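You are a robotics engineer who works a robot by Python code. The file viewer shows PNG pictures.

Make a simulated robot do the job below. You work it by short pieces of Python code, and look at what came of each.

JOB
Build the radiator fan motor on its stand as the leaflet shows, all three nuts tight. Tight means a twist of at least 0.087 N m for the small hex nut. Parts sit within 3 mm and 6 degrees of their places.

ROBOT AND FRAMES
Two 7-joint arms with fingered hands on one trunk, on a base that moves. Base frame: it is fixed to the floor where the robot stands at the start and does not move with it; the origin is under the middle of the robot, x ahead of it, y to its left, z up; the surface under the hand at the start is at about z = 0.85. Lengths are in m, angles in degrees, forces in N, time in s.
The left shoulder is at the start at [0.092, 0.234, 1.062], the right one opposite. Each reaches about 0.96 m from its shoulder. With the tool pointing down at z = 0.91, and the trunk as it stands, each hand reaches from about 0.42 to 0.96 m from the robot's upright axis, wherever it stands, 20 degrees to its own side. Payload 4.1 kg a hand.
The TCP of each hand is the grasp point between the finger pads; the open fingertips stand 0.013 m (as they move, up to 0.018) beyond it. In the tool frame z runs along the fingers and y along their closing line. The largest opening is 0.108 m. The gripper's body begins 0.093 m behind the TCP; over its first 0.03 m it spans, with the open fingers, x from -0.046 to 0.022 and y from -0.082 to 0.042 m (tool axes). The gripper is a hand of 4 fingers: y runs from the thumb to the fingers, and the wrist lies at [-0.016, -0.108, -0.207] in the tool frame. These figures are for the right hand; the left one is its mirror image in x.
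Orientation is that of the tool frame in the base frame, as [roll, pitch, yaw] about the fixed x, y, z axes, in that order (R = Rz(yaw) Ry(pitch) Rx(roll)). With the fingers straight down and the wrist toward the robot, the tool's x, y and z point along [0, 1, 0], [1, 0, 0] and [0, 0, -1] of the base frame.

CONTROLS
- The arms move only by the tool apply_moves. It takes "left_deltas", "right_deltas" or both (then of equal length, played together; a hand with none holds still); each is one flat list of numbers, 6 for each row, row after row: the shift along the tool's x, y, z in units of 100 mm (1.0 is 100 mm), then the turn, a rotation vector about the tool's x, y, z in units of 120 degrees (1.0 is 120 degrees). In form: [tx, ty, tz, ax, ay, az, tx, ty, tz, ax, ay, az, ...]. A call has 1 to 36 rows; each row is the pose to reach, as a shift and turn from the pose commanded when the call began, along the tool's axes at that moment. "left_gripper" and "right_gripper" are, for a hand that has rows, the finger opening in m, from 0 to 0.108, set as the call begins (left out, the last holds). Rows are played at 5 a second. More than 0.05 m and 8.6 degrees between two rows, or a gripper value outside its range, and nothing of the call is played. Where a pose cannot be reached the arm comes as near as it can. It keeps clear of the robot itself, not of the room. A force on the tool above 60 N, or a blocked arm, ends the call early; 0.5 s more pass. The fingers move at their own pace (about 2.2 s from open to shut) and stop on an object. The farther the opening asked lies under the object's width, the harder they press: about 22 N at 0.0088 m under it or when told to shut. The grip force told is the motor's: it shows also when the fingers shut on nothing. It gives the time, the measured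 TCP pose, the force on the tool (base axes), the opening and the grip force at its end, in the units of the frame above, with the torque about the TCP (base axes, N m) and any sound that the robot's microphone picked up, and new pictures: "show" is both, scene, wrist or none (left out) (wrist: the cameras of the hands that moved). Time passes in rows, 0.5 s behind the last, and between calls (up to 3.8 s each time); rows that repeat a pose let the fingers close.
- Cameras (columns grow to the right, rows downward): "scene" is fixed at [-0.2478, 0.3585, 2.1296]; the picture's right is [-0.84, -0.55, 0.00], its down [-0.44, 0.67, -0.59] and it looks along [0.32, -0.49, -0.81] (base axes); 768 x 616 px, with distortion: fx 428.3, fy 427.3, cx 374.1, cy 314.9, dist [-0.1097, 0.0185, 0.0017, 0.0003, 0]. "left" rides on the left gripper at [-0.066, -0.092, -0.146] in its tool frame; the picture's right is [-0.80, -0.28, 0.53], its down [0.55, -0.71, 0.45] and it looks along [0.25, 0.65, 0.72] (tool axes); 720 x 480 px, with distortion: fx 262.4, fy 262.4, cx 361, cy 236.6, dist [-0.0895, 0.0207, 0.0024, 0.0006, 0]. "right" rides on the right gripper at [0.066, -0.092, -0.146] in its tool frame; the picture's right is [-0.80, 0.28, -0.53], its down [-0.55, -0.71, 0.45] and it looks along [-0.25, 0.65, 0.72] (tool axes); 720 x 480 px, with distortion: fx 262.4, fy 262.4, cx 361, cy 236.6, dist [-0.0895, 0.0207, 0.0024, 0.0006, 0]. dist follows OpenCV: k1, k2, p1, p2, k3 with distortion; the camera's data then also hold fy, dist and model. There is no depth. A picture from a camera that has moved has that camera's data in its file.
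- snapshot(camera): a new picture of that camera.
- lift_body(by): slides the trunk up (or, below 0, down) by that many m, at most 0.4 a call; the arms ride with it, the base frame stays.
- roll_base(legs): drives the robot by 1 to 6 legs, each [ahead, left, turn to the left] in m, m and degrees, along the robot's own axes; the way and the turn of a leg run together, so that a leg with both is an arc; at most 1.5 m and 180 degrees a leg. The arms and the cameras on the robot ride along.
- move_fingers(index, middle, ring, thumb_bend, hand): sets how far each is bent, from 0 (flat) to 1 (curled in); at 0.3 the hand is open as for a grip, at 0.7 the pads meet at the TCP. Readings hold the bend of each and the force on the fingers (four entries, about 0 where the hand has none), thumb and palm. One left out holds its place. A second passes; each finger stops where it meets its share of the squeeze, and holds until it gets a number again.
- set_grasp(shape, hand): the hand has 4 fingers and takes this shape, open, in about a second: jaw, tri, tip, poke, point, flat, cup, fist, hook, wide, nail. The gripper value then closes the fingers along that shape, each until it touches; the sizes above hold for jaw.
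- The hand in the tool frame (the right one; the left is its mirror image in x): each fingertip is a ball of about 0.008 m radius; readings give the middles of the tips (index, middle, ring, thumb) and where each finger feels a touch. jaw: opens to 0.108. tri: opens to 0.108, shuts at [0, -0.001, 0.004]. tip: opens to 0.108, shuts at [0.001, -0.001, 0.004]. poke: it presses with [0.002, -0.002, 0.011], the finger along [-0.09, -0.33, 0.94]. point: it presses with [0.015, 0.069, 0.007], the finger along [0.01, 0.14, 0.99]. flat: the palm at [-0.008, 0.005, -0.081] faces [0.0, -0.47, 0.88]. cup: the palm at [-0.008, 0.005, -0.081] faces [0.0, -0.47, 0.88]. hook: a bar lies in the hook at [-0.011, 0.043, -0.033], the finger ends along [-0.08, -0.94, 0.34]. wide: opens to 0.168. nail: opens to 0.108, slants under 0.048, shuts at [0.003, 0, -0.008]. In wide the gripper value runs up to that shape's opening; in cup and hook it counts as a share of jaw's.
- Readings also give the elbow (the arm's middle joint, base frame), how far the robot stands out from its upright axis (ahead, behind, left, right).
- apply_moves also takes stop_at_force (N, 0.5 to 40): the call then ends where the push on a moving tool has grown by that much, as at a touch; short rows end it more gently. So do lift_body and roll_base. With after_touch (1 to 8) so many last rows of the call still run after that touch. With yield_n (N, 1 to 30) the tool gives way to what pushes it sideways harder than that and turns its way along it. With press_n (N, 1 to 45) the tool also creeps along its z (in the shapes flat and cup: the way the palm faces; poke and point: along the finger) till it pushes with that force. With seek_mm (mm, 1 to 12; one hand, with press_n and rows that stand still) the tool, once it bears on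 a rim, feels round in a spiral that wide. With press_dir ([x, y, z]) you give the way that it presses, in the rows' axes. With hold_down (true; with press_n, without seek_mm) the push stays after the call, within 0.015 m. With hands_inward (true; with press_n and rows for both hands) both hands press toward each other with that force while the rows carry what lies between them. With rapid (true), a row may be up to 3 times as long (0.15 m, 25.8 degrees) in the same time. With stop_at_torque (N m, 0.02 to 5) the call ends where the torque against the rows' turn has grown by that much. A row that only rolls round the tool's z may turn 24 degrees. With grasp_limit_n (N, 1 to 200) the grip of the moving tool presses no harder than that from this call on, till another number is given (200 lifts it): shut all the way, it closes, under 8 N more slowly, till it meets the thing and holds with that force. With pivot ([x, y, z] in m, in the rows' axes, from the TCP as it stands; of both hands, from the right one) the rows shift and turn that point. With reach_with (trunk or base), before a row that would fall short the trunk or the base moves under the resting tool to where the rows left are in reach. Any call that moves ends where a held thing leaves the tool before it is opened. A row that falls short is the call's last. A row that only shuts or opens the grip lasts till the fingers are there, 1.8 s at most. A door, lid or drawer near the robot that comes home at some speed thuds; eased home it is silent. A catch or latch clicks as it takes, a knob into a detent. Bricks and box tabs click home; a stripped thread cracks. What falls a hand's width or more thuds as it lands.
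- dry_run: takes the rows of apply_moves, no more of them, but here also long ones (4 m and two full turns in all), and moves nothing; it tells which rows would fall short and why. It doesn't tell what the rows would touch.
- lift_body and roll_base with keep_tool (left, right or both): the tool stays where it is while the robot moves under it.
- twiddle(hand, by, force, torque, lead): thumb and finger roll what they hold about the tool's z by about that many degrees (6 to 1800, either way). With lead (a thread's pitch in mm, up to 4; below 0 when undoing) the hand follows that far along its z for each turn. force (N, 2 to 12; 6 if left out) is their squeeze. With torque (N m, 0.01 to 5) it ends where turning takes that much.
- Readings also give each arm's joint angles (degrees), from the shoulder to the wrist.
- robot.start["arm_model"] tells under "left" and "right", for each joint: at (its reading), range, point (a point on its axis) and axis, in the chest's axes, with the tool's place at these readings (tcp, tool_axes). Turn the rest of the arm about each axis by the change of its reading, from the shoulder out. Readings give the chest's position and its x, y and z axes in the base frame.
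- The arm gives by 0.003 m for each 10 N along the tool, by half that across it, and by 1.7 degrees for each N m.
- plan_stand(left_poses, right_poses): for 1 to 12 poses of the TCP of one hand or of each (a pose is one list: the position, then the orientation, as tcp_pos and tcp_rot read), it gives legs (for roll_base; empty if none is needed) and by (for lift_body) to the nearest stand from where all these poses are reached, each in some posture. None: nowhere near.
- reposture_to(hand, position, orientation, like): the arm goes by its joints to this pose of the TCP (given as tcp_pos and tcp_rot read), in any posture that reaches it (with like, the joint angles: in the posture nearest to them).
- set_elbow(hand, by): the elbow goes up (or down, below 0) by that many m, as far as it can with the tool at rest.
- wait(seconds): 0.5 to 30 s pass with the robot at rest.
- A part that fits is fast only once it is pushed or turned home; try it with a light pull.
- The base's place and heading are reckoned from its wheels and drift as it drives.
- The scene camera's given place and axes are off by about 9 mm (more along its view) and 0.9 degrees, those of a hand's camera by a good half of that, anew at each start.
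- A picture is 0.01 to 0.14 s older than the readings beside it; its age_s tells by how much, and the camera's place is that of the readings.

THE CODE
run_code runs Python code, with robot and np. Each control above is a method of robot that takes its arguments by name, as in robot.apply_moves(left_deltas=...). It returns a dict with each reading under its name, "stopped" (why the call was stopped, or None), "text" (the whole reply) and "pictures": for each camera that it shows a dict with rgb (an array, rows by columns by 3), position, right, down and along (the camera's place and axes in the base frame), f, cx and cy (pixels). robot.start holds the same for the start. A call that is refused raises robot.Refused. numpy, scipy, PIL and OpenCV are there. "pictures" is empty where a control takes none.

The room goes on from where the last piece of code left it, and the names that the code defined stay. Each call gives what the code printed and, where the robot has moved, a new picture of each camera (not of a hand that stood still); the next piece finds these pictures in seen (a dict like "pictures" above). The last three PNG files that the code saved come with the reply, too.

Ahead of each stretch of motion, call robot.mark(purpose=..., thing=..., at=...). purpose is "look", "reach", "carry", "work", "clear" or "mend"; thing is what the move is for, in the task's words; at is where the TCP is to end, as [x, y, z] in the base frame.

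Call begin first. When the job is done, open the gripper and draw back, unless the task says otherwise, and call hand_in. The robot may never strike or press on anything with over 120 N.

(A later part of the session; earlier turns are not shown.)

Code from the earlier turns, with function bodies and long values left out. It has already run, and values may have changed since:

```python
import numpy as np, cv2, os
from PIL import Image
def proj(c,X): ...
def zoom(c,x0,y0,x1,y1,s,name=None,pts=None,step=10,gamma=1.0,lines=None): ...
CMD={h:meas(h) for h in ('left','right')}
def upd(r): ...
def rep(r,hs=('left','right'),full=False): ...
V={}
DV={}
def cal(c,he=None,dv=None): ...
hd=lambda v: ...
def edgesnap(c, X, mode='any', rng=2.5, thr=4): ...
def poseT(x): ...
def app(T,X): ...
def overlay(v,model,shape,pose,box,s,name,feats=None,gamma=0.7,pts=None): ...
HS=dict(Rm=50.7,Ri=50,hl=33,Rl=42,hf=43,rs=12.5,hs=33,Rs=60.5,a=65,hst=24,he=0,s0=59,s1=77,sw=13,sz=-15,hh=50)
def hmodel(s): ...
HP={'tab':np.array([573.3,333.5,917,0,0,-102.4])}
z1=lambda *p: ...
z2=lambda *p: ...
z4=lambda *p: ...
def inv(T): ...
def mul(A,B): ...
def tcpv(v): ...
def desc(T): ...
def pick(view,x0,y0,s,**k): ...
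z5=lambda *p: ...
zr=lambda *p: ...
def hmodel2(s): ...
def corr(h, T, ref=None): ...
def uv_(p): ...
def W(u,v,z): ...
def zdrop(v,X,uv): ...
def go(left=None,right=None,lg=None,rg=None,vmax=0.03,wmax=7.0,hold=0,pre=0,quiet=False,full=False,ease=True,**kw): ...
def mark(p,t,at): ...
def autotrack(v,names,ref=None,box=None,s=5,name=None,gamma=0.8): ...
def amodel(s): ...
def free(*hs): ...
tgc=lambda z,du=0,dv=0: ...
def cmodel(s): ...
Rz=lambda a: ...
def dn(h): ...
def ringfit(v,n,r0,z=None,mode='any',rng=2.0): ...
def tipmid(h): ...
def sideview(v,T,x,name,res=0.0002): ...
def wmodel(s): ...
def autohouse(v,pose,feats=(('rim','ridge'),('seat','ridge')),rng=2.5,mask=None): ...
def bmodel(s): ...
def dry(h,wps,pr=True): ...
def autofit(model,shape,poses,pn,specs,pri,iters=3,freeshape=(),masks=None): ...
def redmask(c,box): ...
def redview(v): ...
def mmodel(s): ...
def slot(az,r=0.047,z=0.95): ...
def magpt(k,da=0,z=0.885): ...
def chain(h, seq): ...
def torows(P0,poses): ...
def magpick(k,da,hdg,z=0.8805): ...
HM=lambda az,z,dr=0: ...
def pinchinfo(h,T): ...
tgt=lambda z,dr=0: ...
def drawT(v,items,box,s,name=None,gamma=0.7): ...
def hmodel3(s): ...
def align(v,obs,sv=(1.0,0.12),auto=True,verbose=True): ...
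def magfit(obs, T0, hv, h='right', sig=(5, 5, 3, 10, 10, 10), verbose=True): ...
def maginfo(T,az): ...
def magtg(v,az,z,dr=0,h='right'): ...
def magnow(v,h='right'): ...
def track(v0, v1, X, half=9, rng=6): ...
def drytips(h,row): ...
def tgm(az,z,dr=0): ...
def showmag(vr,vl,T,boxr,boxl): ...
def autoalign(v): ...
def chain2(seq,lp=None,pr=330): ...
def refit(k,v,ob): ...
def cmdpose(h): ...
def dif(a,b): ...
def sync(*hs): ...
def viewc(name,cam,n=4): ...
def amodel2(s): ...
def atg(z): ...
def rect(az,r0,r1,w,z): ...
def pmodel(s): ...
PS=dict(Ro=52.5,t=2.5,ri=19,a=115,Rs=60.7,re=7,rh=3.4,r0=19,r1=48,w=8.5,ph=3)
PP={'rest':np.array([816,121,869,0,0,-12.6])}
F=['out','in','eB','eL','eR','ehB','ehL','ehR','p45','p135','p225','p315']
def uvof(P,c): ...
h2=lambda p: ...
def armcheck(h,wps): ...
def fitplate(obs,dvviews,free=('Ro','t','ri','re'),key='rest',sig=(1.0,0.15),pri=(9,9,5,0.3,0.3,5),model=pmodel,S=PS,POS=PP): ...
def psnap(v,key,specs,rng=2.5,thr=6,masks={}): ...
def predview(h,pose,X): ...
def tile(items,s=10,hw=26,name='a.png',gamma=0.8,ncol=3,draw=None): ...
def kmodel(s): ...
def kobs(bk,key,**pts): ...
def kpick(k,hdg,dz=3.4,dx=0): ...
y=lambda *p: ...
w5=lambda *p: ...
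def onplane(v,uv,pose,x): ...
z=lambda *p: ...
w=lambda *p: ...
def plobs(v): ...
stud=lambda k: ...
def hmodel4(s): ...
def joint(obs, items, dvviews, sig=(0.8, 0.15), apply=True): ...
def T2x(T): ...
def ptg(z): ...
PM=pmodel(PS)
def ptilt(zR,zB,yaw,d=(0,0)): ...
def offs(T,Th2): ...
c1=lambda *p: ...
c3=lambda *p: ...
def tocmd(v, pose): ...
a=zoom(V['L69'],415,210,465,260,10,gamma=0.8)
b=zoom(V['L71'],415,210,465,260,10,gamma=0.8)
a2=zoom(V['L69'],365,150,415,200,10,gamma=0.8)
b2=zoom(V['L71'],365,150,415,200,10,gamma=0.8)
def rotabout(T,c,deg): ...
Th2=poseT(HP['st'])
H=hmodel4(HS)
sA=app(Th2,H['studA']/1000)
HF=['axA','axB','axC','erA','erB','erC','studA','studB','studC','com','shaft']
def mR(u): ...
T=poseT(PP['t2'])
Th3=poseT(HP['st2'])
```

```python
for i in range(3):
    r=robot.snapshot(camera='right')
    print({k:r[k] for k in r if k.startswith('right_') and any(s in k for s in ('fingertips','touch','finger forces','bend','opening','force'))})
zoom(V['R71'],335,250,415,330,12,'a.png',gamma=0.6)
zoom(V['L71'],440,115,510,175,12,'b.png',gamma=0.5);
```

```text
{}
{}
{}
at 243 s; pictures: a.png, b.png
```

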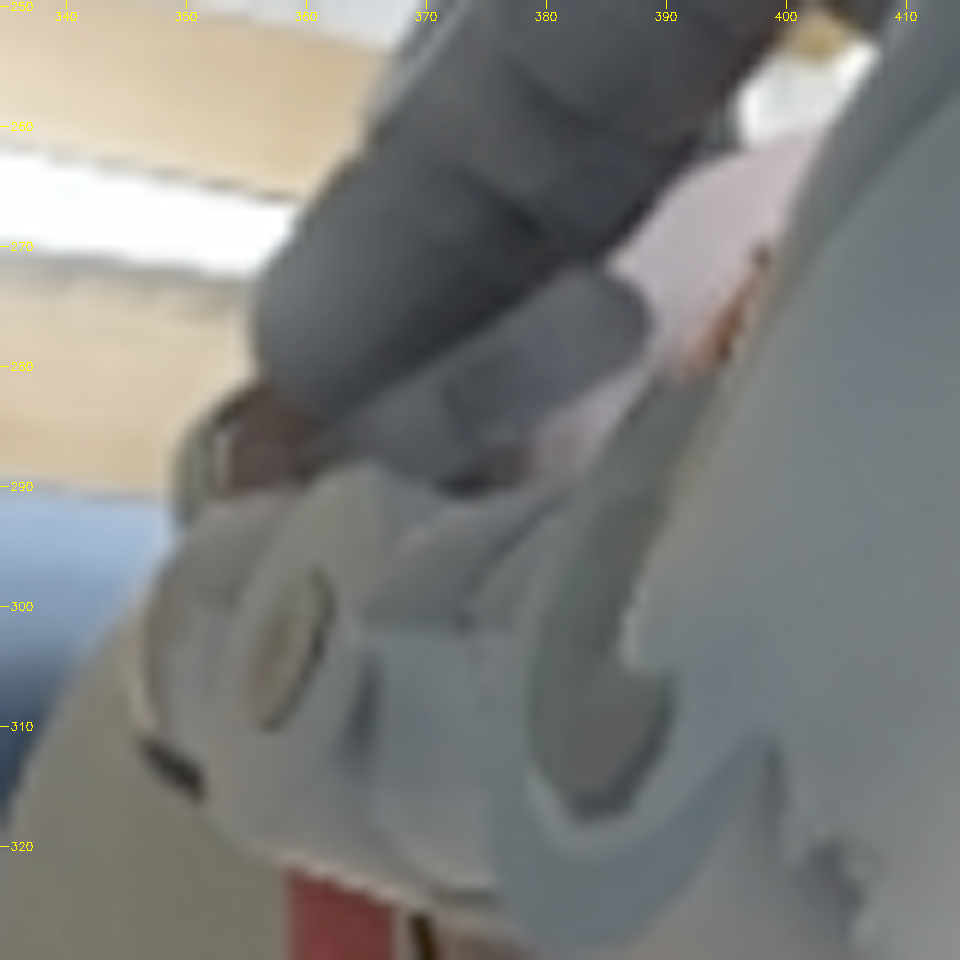

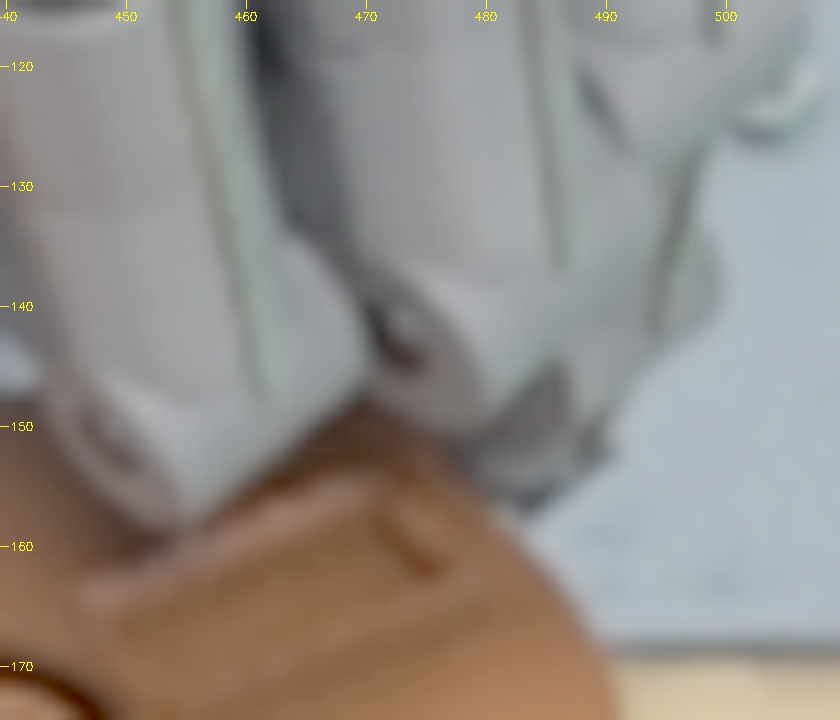

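```python
p,R=CMD['right']
mark('mend','brush plate',p+[0,0,0.019])
r=go(right=[(p+[0.0,0.0,0.008],R)],vmax=0.003,hold=1,full=True)
c=viewc('R72','right');DV['R72']=DV['R71'].copy();c2=viewc('L72','left');DV['L72']=DV['L71'].copy()
zoom(c,320,250,520,450,5,'a.png',gamma=0.7);zoom(c2,365,115,515,265,6,'b.png',gamma=0.7);
```

```text
t 245.2 stopped: stopped in row 5 (right hand): the held thing left the tool; the commanded pose is now the measured one
  > right joints allow a turn about the tool's z of: [120.0, -280.0]
  > stopped in row 5 (right hand): the held thing left the tool; the commanded pose is now the measured one
right [0.5196, 0.0991, 0.9541] [177.7, -0.2, -128.1] F [-1.3, -0.2, -0.3] T [0.01, 0.03, -0.02] open 0.0071 grip 4.1
   tips [[0.0015, 0.0057, 0.002], [-0.0099, -0.0027, -0.0585], [-0.0269, -0.0064, -0.0666], [0.0009, -0.0099, 0.0019]] ff [1.6, 0.0, 0.0, 0.1, 0.7, 0.0] bend [0.71, 0.98, 0.99, 0.67] 
   q [101.1, 27.7, -105.0, 75.0, -24.1, 66.5, 79.3] elbow [0.469, -0.2546, 1.2455]
   meas-cmd mm [0. 0. 0.] deg [0. 0. 0.] meanF None touch [[0.0003, 0.0036, 0.0029], None, None, [-0.0006, -0.0026, 0.0022]]
at 245 s; pictures: scene, right, a.png, b.png
```

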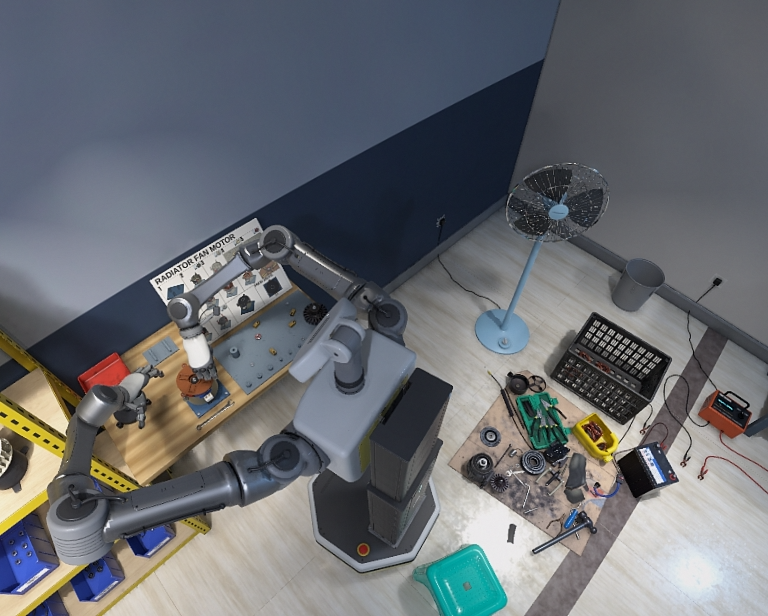

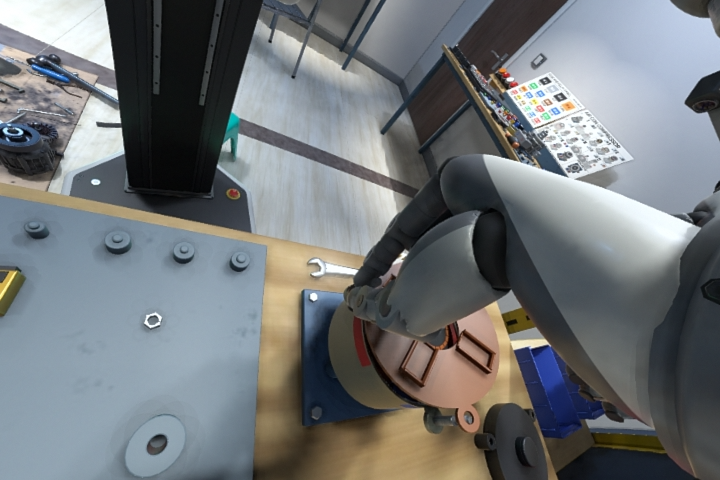

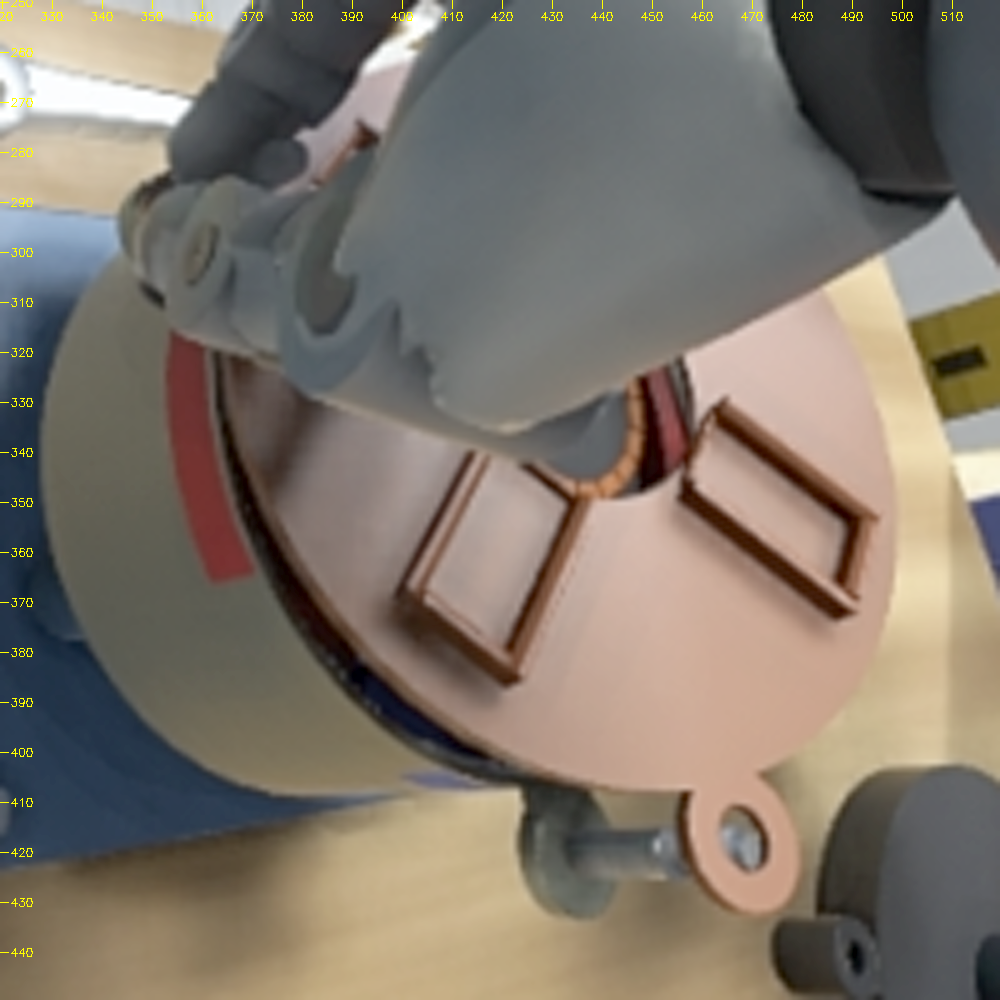

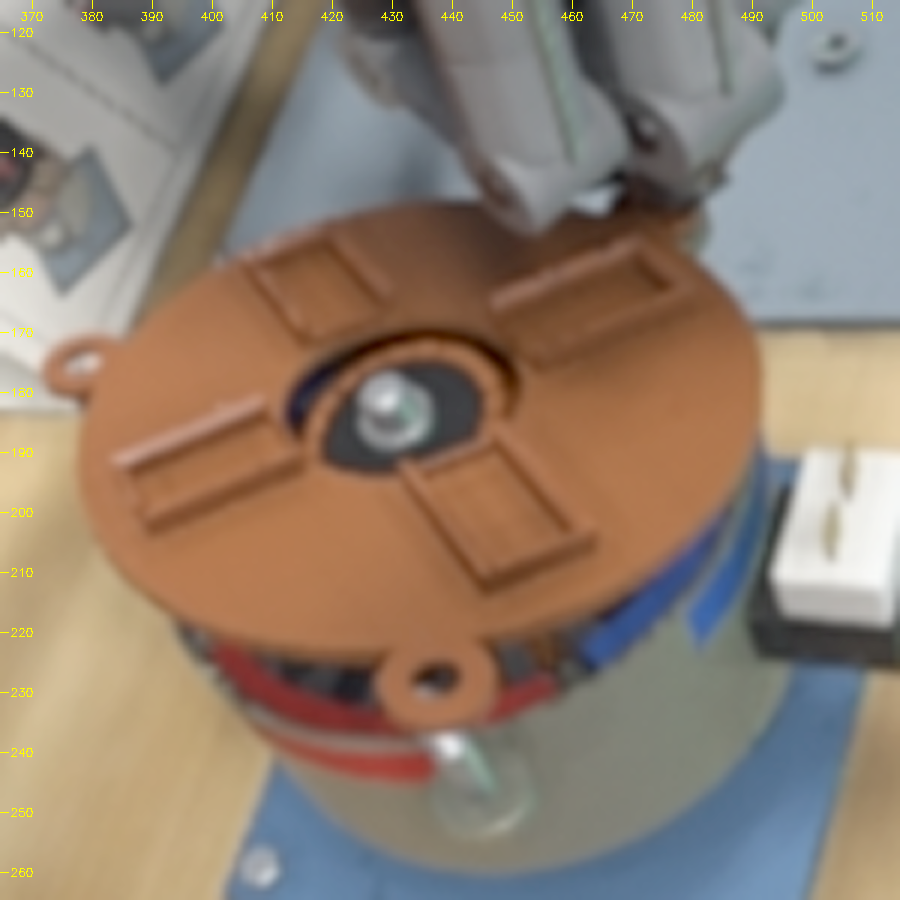

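```python
sync('right');print(CMD['right'][0])
V['R72']['tcp']=CMD['right']
def ballring(c,X,r):
    d=X-c['position'];d/=np.linalg.norm(d);a=np.cross(d,[0,0,1]);a/=np.linalg.norm(a);b=np.cross(d,a)
    t=np.linspace(0,2*np.pi,40);return X+r*(np.cos(t)[:,None]*a+np.sin(t)[:,None]*b)
ims=[]
for v,tips,tc in (('R71',[(1.6,8.3,4.1),(0.1,-12.1,3.1)],[(0.7,7.1,5.4),(0.9,-6.9,2.9)]),('R72',[(1.5,5.7,2.0),(0.9,-9.9,1.9)],[(0.3,3.6,2.9),(-0.6,-2.6,2.2)])):
    c=cal(v);tp,tR=tcpv(v);L=[proj(c,ballring(c,tp+tR@np.array(t)/1000,0.008)) for t in tips]
    M=pmodel(PS);T=poseT(PP['t2']);L+=[proj(c,app(T,M['eR']/1000)),proj(c,app(Th3,H['erA']/1000)),proj(c,app(Th3,H['axA']/1000))]
    P=[proj(c,tp+tR@np.array(t)/1000) for t in tc]
    ims.append(zoom(c,335,250,405,330,9,None,pts=P,lines=L,gamma=0.6))
Image.fromarray(np.hstack(ims)).save('a.png')
```

```text
[0.5202 0.0988 0.9546]
at 245 s; pictures: scene, a.png
```

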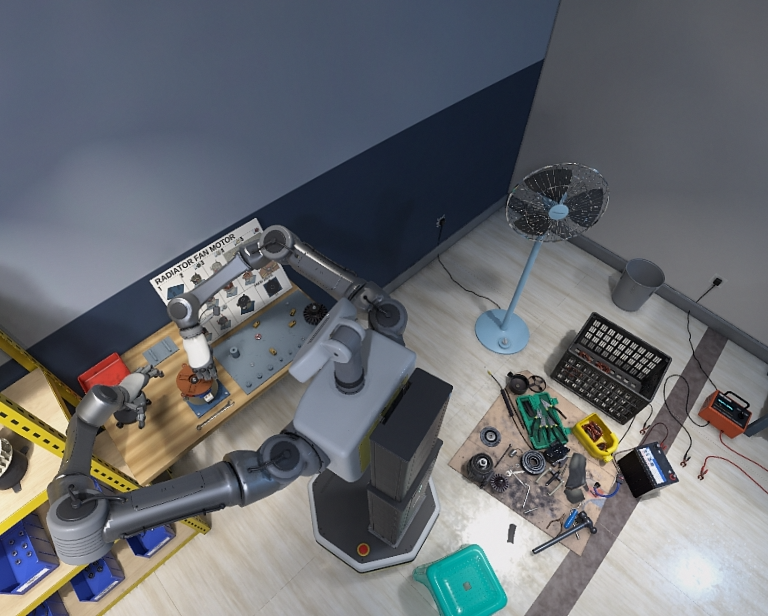

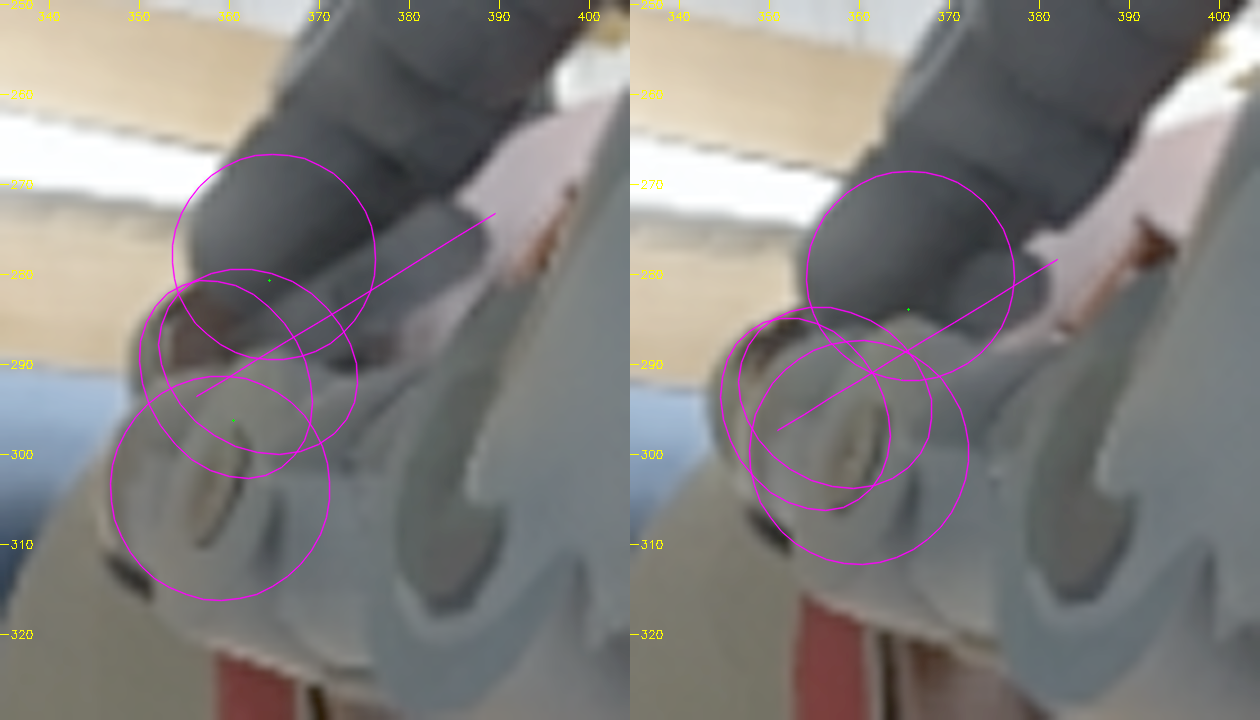

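```python
p,R=CMD['right']
ty=R[:,1].copy();ty[2]=0;tx=R[:,0].copy();tx[2]=0
p0=np.array([0.5203,0.0994,0.9427])+0.0009*ty+0.0004*tx
mark('mend','brush plate',p0)
r=go(right=[(p0,R)],rg=0.025,pre=2,vmax=0.005,hold=1,full=True,stop_at_force=4)
c=viewc('R73','right');DV['R73']=DV['R71'].copy();c2=viewc('L73','left');DV['L73']=DV['L71'].copy()
drawT('R73',[(pmodel,PS,poseT(PP['t2']),F),(hmodel4,HS,Th3,HF)],(330,250,520,450),5,'a.png',gamma=0.6);zoom(c2,365,115,515,265,6,'b.png',gamma=0.7);
```

```text
t 247.6 stopped: None
  > right joints allow a turn about the tool's z of: [120.0, -270.0]
right [0.5188, 0.099, 0.942] [177.7, -0.2, -128.1] F [-0.5, 0.7, -0.5] T [-0.02, 0.0, -0.01] open 0.0227 grip 0.0
   tips [[0.0001, 0.0201, 0.005], [-0.009, -0.0032, -0.0515], [-0.0274, -0.0083, -0.0601], [-0.0008, -0.0207, 0.0028]] ff [0.0, 0.1, 0.0, 0.1, 0.1, 0.0] bend [0.6, 0.93, 0.95, 0.61] 
   q [100.2, 27.3, -105.3, 75.2, -24.6, 65.6, 79.1] elbow [0.4685, -0.2485, 1.237]
   meas-cmd mm [-0.5 -0.6 -0.7] deg [-0.17  0.13  0.11] meanF None touch None
at 248 s; pictures: scene, right, a.png, b.png
```

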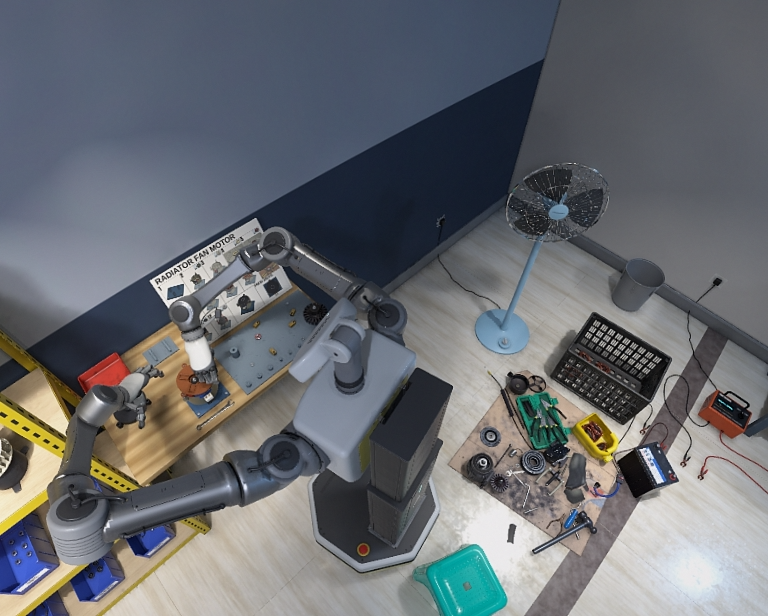

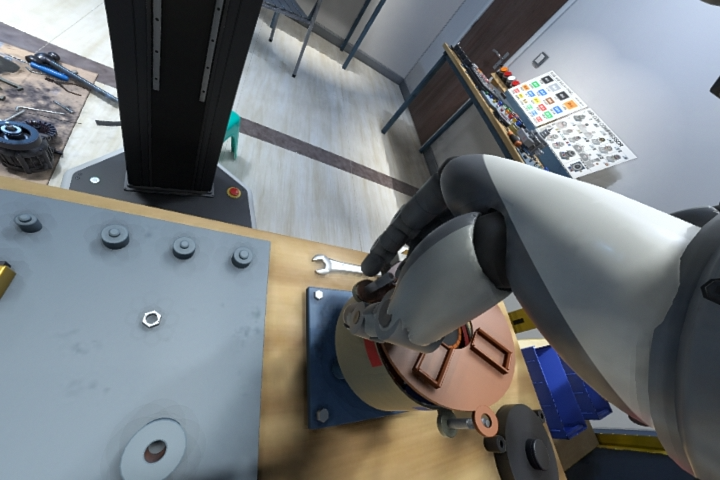

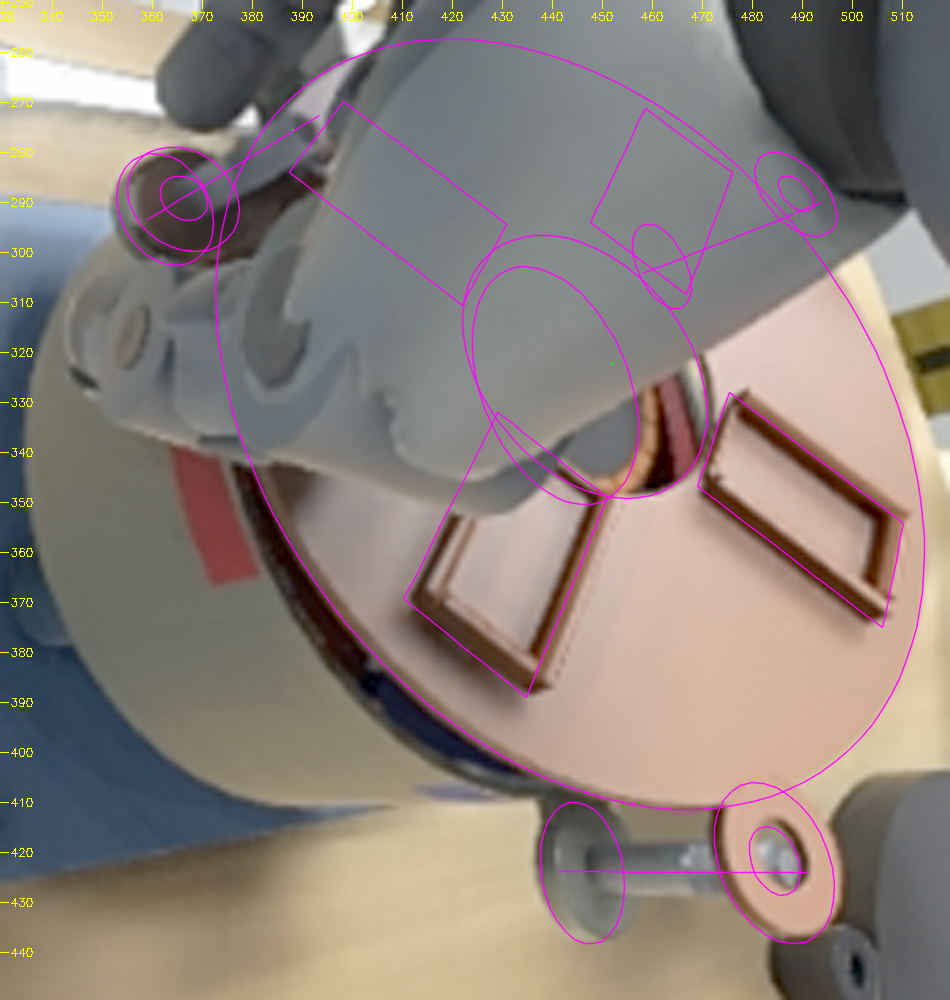

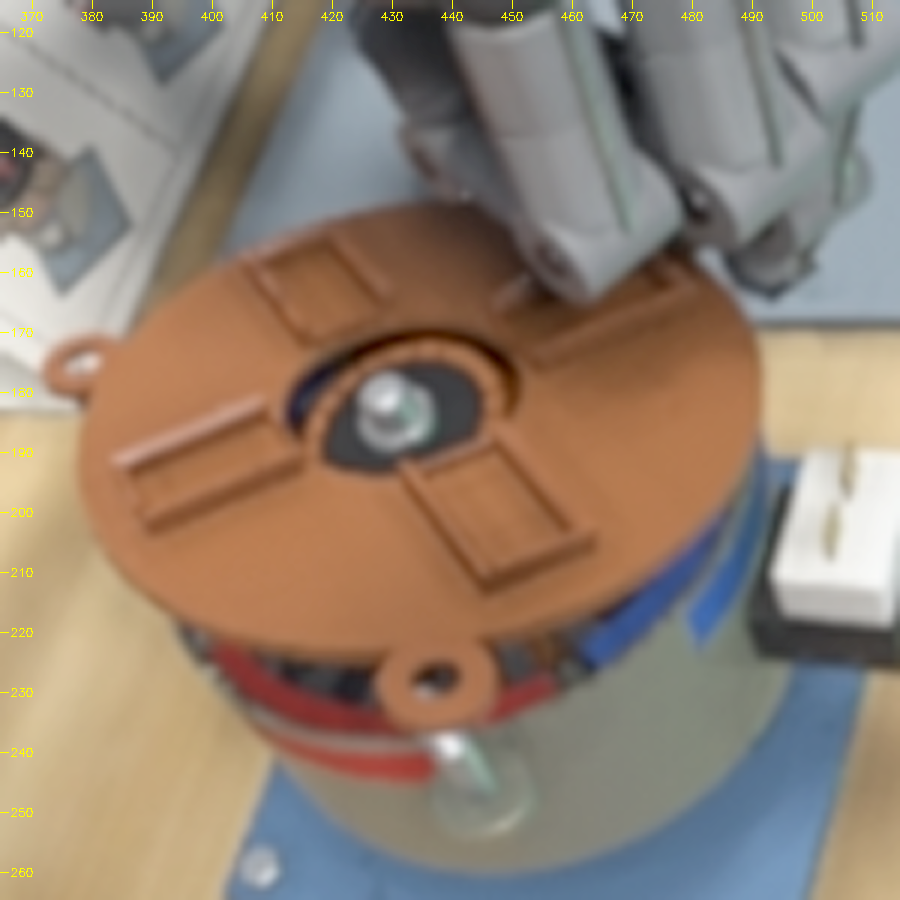

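```python
zoom(V['R73'],340,255,410,325,14,'a.png',gamma=0.5)
zoom(V['R73'],430,395,505,445,12,'b.png',gamma=0.8);
```

```text
at 248 s; pictures: a.png, b.png
```

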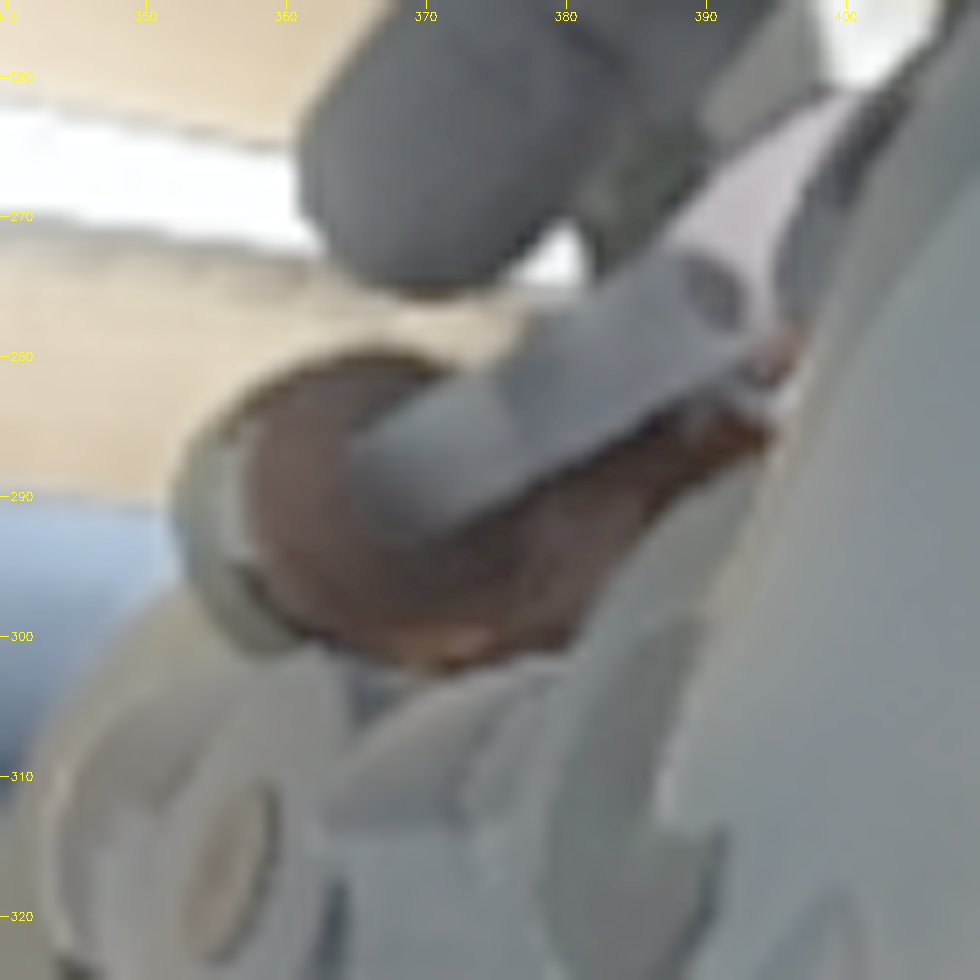

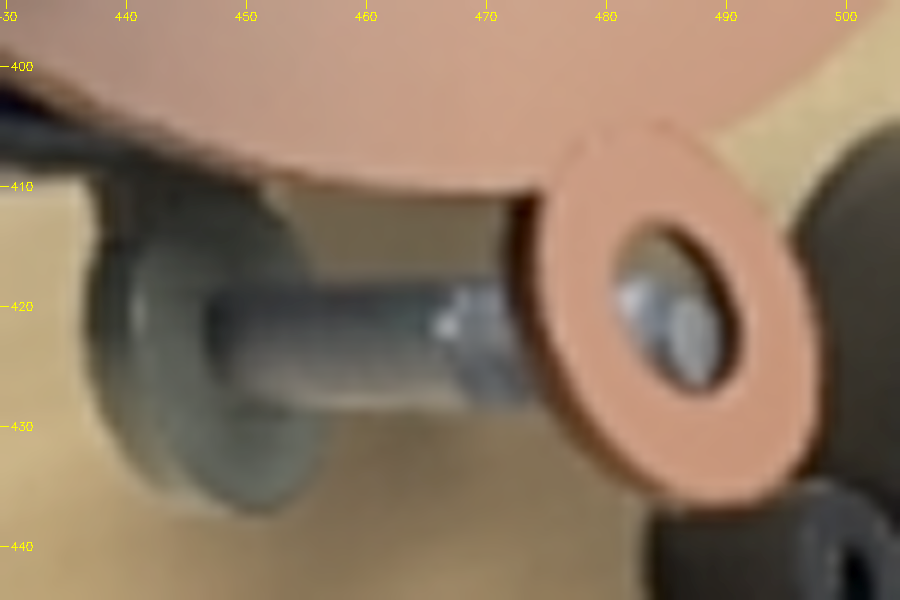

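```python
PP['t3']=PP['t2'].copy();HP['st3']=HP['st2'].copy()
for it in range(2):
    rng=2.5 if it==0 else 1.5
    o=psnap('R73','t3',[('out','any'),('eB','any'),('ehB','any')],rng,6,masks={'out':lambda u:(u[:,1]>325)&~((u[:,0]>468)&(u[:,0]<492)&(u[:,1]>403))&(u[:,0]>460),'eB':lambda u:(u[:,0]>484)&(u[:,1]>411)})
    o+=psnap('L73','t3',[('out','any'),('eL','any'),('ehL','any'),('eB','any')],rng,6,masks={'out':lambda u:((u[:,1]<200)&(u[:,0]<425)&~((u[:,0]<390)&(u[:,1]>165)&(u[:,1]<182)))|((u[:,0]>488)&(u[:,1]<190)),'eL':lambda u:u[:,1]>224,'eB':lambda u:(u[:,1]<176)&(u[:,0]<383)})
    o+=[('R73','t3','eR',[(357.2,290),(359,284.3),(360,296.3),(366,300.2)])]
    oh=[('R73','st3','axC',[(452,423.3),(460,423.4),(468,423.5)]),('L73','st3','axB',[(438.9,238),(441.5,242),(444,245.5)]),('L73','st3','earB',(445.2,246.8)),('R73','st3','earC',(448.6,423.2)),('R73','st3','studC',(487.2,423.3)),('R73','st3','studA',(390.3,275.4)),('R73','st3','axA',[(371,287.7),(380,282.2)]),('R73','st3','erA',[(354.8,290)])]
    out=joint(o+oh,{'t3':(pmodel,PS,PP,(5,5,3,3,3,3)),'st3':(hmodel4,HS,HP,(0.4,0.4,0.1,0.1,0.1,0.4))},['R73','L73'],sig=(0.8,0.15))
    PP['t3']=out['t3'];HP['st3']=out['st3']
T=poseT(PP['t3']);Th3=poseT(HP['st3']);offs(T,Th3)
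tp,tR=tcpv('R73')
for nm,X in (('earR top',app(T,PM['hR']/1000)),('earA top',app(Th3,H['earA']/1000)),('studA',app(Th3,H['studA']/1000))): print(nm,np.round(X*1000,1),np.round(tR.T@(X-tp)*1000,1))
zoom(V['L73'],415,210,465,260,12,'b.png',gamma=0.8,lines=[proj(cal('L73'),app(Th3,H['axB']/1000))])
drawT('R73',[(pmodel,PS,poseT(PP['t3']),F),(hmodel4,HS,Th3,HF)],(330,250,520,450),5,'a.png',gamma=0.6);
```

```text
R73 t3 out n 22 mean -0.09 rms 0.21
   R73 t3 eB n 12 mean 0.00 rms 0.21
   R73 t3 ehB n 16 mean 0.39 rms 0.50
   L73 t3 out n 37 mean 0.08 rms 0.75
   L73 t3 eL n 19 mean 0.42 rms 0.67
   L73 t3 ehL n 20 mean -0.54 rms 0.88
   L73 t3 eB n 15 mean -0.39 rms 0.87
   R73 t3 eR n 4 mean -0.16 rms 0.39
   R73 st3 axC n 3 mean -0.16 rms 0.17
   L73 st3 axB n 3 mean -0.08 rms 0.11
   L73 st3 earB [-0.7 -0.5]
   R73 st3 earC [0.2 0. ]
   R73 st3 studC [-0.8 -0.1]
   R73 st3 studA [0.1 0.5]
   R73 st3 axA [-0.1 -0. ]
   R73 st3 erA [-0.1]
t3 [554.98 147.19 959.27  11.92 -11.54 -12.12] +- [0.34 0.37 0.25 0.19 0.23 0.16]
st3 [556.49 148.67 936.98   0.03  -0.02 167.47] +- [0.33 0.33 0.1  0.1  0.09 0.17]
R73 [-1.5   0.23 -0.25  0.21  0.34 -0.09]
L73 [-0.34 -0.95  0.5  -0.16 -0.04 -0.29]
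   R73 t3 out n 24 mean -0.06 rms 0.17
   R73 t3 eB n 14 mean -0.02 rms 0.20
   R73 t3 ehB n 19 mean 0.39 rms 0.45
   L73 t3 out n 34 mean 0.08 rms 0.58
   L73 t3 eL n 18 mean 0.16 rms 0.34
   L73 t3 ehL n 15 mean -0.19 rms 0.40
   L73 t3 eB n 11 mean -0.07 rms 0.11
   R73 t3 eR n 4 mean -0.07 rms 0.34
   R73 st3 axC n 3 mean -0.17 rms 0.19
   L73 st3 axB n 3 mean -0.06 rms 0.10
   L73 st3 earB [-0.8 -0.7]
   R73 st3 earC [0.4 0. ]
   R73 st3 studC [-0.6 -0.2]
   R73 st3 studA [0.1 0.5]
   R73 st3 axA [-0.1 -0. ]
   R73 st3 erA [-0.1]
t3 [555.01 147.38 959.21  11.92 -11.36 -12.04] +- [0.34 0.37 0.25 0.18 0.23 0.16]
st3 [556.5  148.67 936.99  -0.02  -0.02 167.51] +- [0.33 0.33 0.1  0.1  0.09 0.17]
R73 [-1.49  0.33 -0.31  0.26  0.42 -0.11]
L73 [-0.41 -1.08  0.2  -0.07 -0.11 -0.28]
hR [  0.59   0.2  -24.36] hR [  1.09   0.74 -26.86] 
hL [-2.9  -2.39  2.24] hL [-2.4  -1.85 -0.26] 
hB [-2.26 -1.78  1.72] hB [-1.76 -1.25 -0.77] 
earR top [520.2 100.7 942.1] [-2.  -1.3  0.2]
earA top [519.6 100.5 938.1] [-1.5 -1.2  4.3]
studA [519.6 100.5 966.5] [ -1.5   0.2 -24.1]
at 248 s; pictures: b.png, a.png
```

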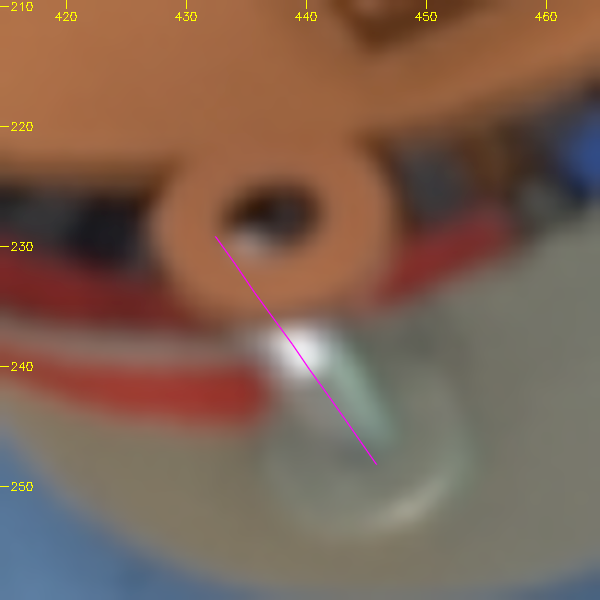

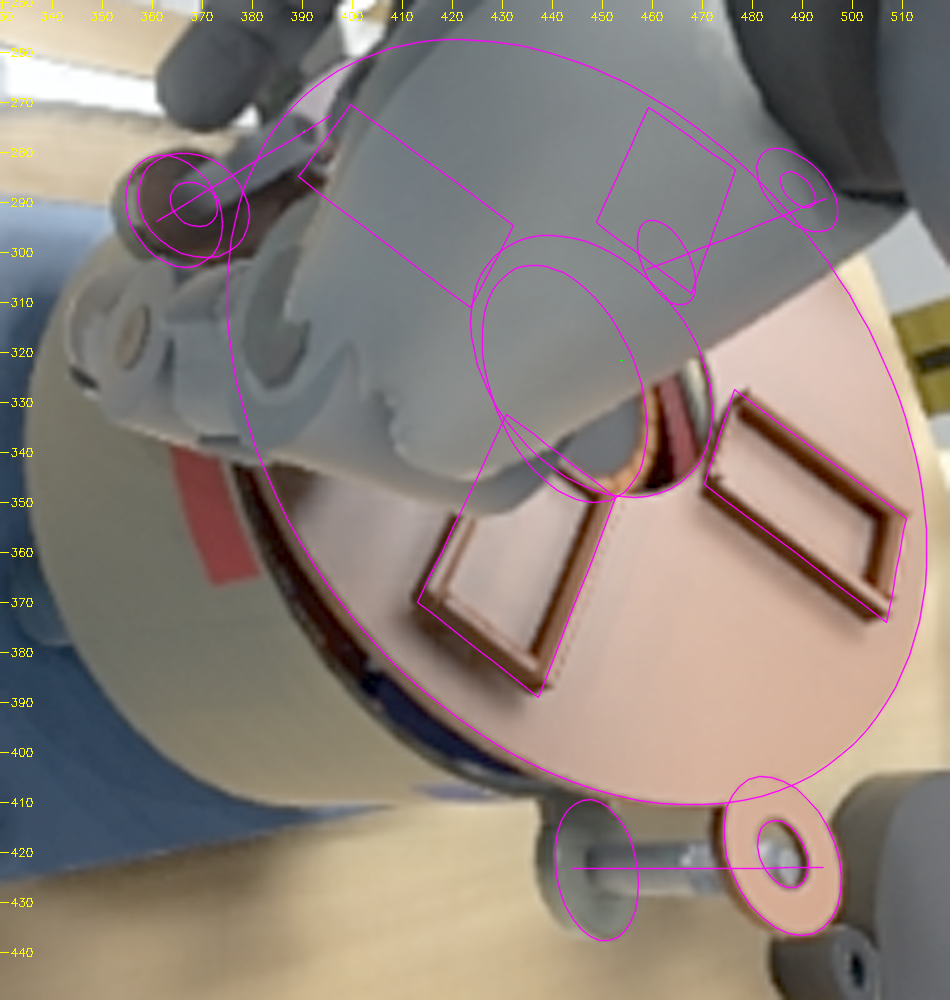

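```python
p,R=CMD['right']
p1=p-0.001*tx+[0,0,-0.0006]-0.0003*ty
poses=[(p1,R)]*8+[(p1+[0,0,0.001*i],R) for i in range(1,9)]+[(p1+[0,0,0.008],R)]
r=upd(robot.apply_moves(right_deltas=torows(CMD['right'],poses),right_gripper=0.0,grasp_limit_n=3));rep(r,('right',),True);print(r['right_touch'])
sync('right');print(CMD['right'][0])
c=viewc('R74','right');DV['R74']=DV['R73'].copy();c2=viewc('L74','left');DV['L74']=DV['L73'].copy()
drawT('R74',[(pmodel,PS,poseT(PP['t3']),F),(hmodel4,HS,Th3,HF)],(330,250,520,450),5,'a.png',gamma=0.6);zoom(c2,365,115,515,265,6,'b.png',gamma=0.7);
```

```text
t 251.5 stopped: None
  > right joints allow a turn about the tool's z of: [120.0, -280.0]
right [0.5202, 0.1008, 0.9507] [177.7, -0.2, -128.1] F [0.7, 0.6, -1.1] T [-0.02, -0.01, 0.0] open 0.0126 grip 3.0
   tips [[0.0012, 0.0109, 0.0042], [-0.0097, -0.0037, -0.0573], [-0.0265, -0.0066, -0.0663], [0.0002, -0.0138, 0.004]] ff [1.3, 0.0, 0.1, 0.0, 1.5, 0.0] bend [0.68, 0.97, 0.99, 0.65] 
   q [100.8, 27.4, -105.0, 74.9, -24.4, 66.2, 79.3] elbow [0.4655, -0.2494, 1.2431]
[[0.0015, 0.0071, -0.0016], None, None, [0.0012, -0.0063, 0.0008]]
[0.5201 0.1002 0.9503]
at 251 s; pictures: scene, right, a.png, b.png
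```

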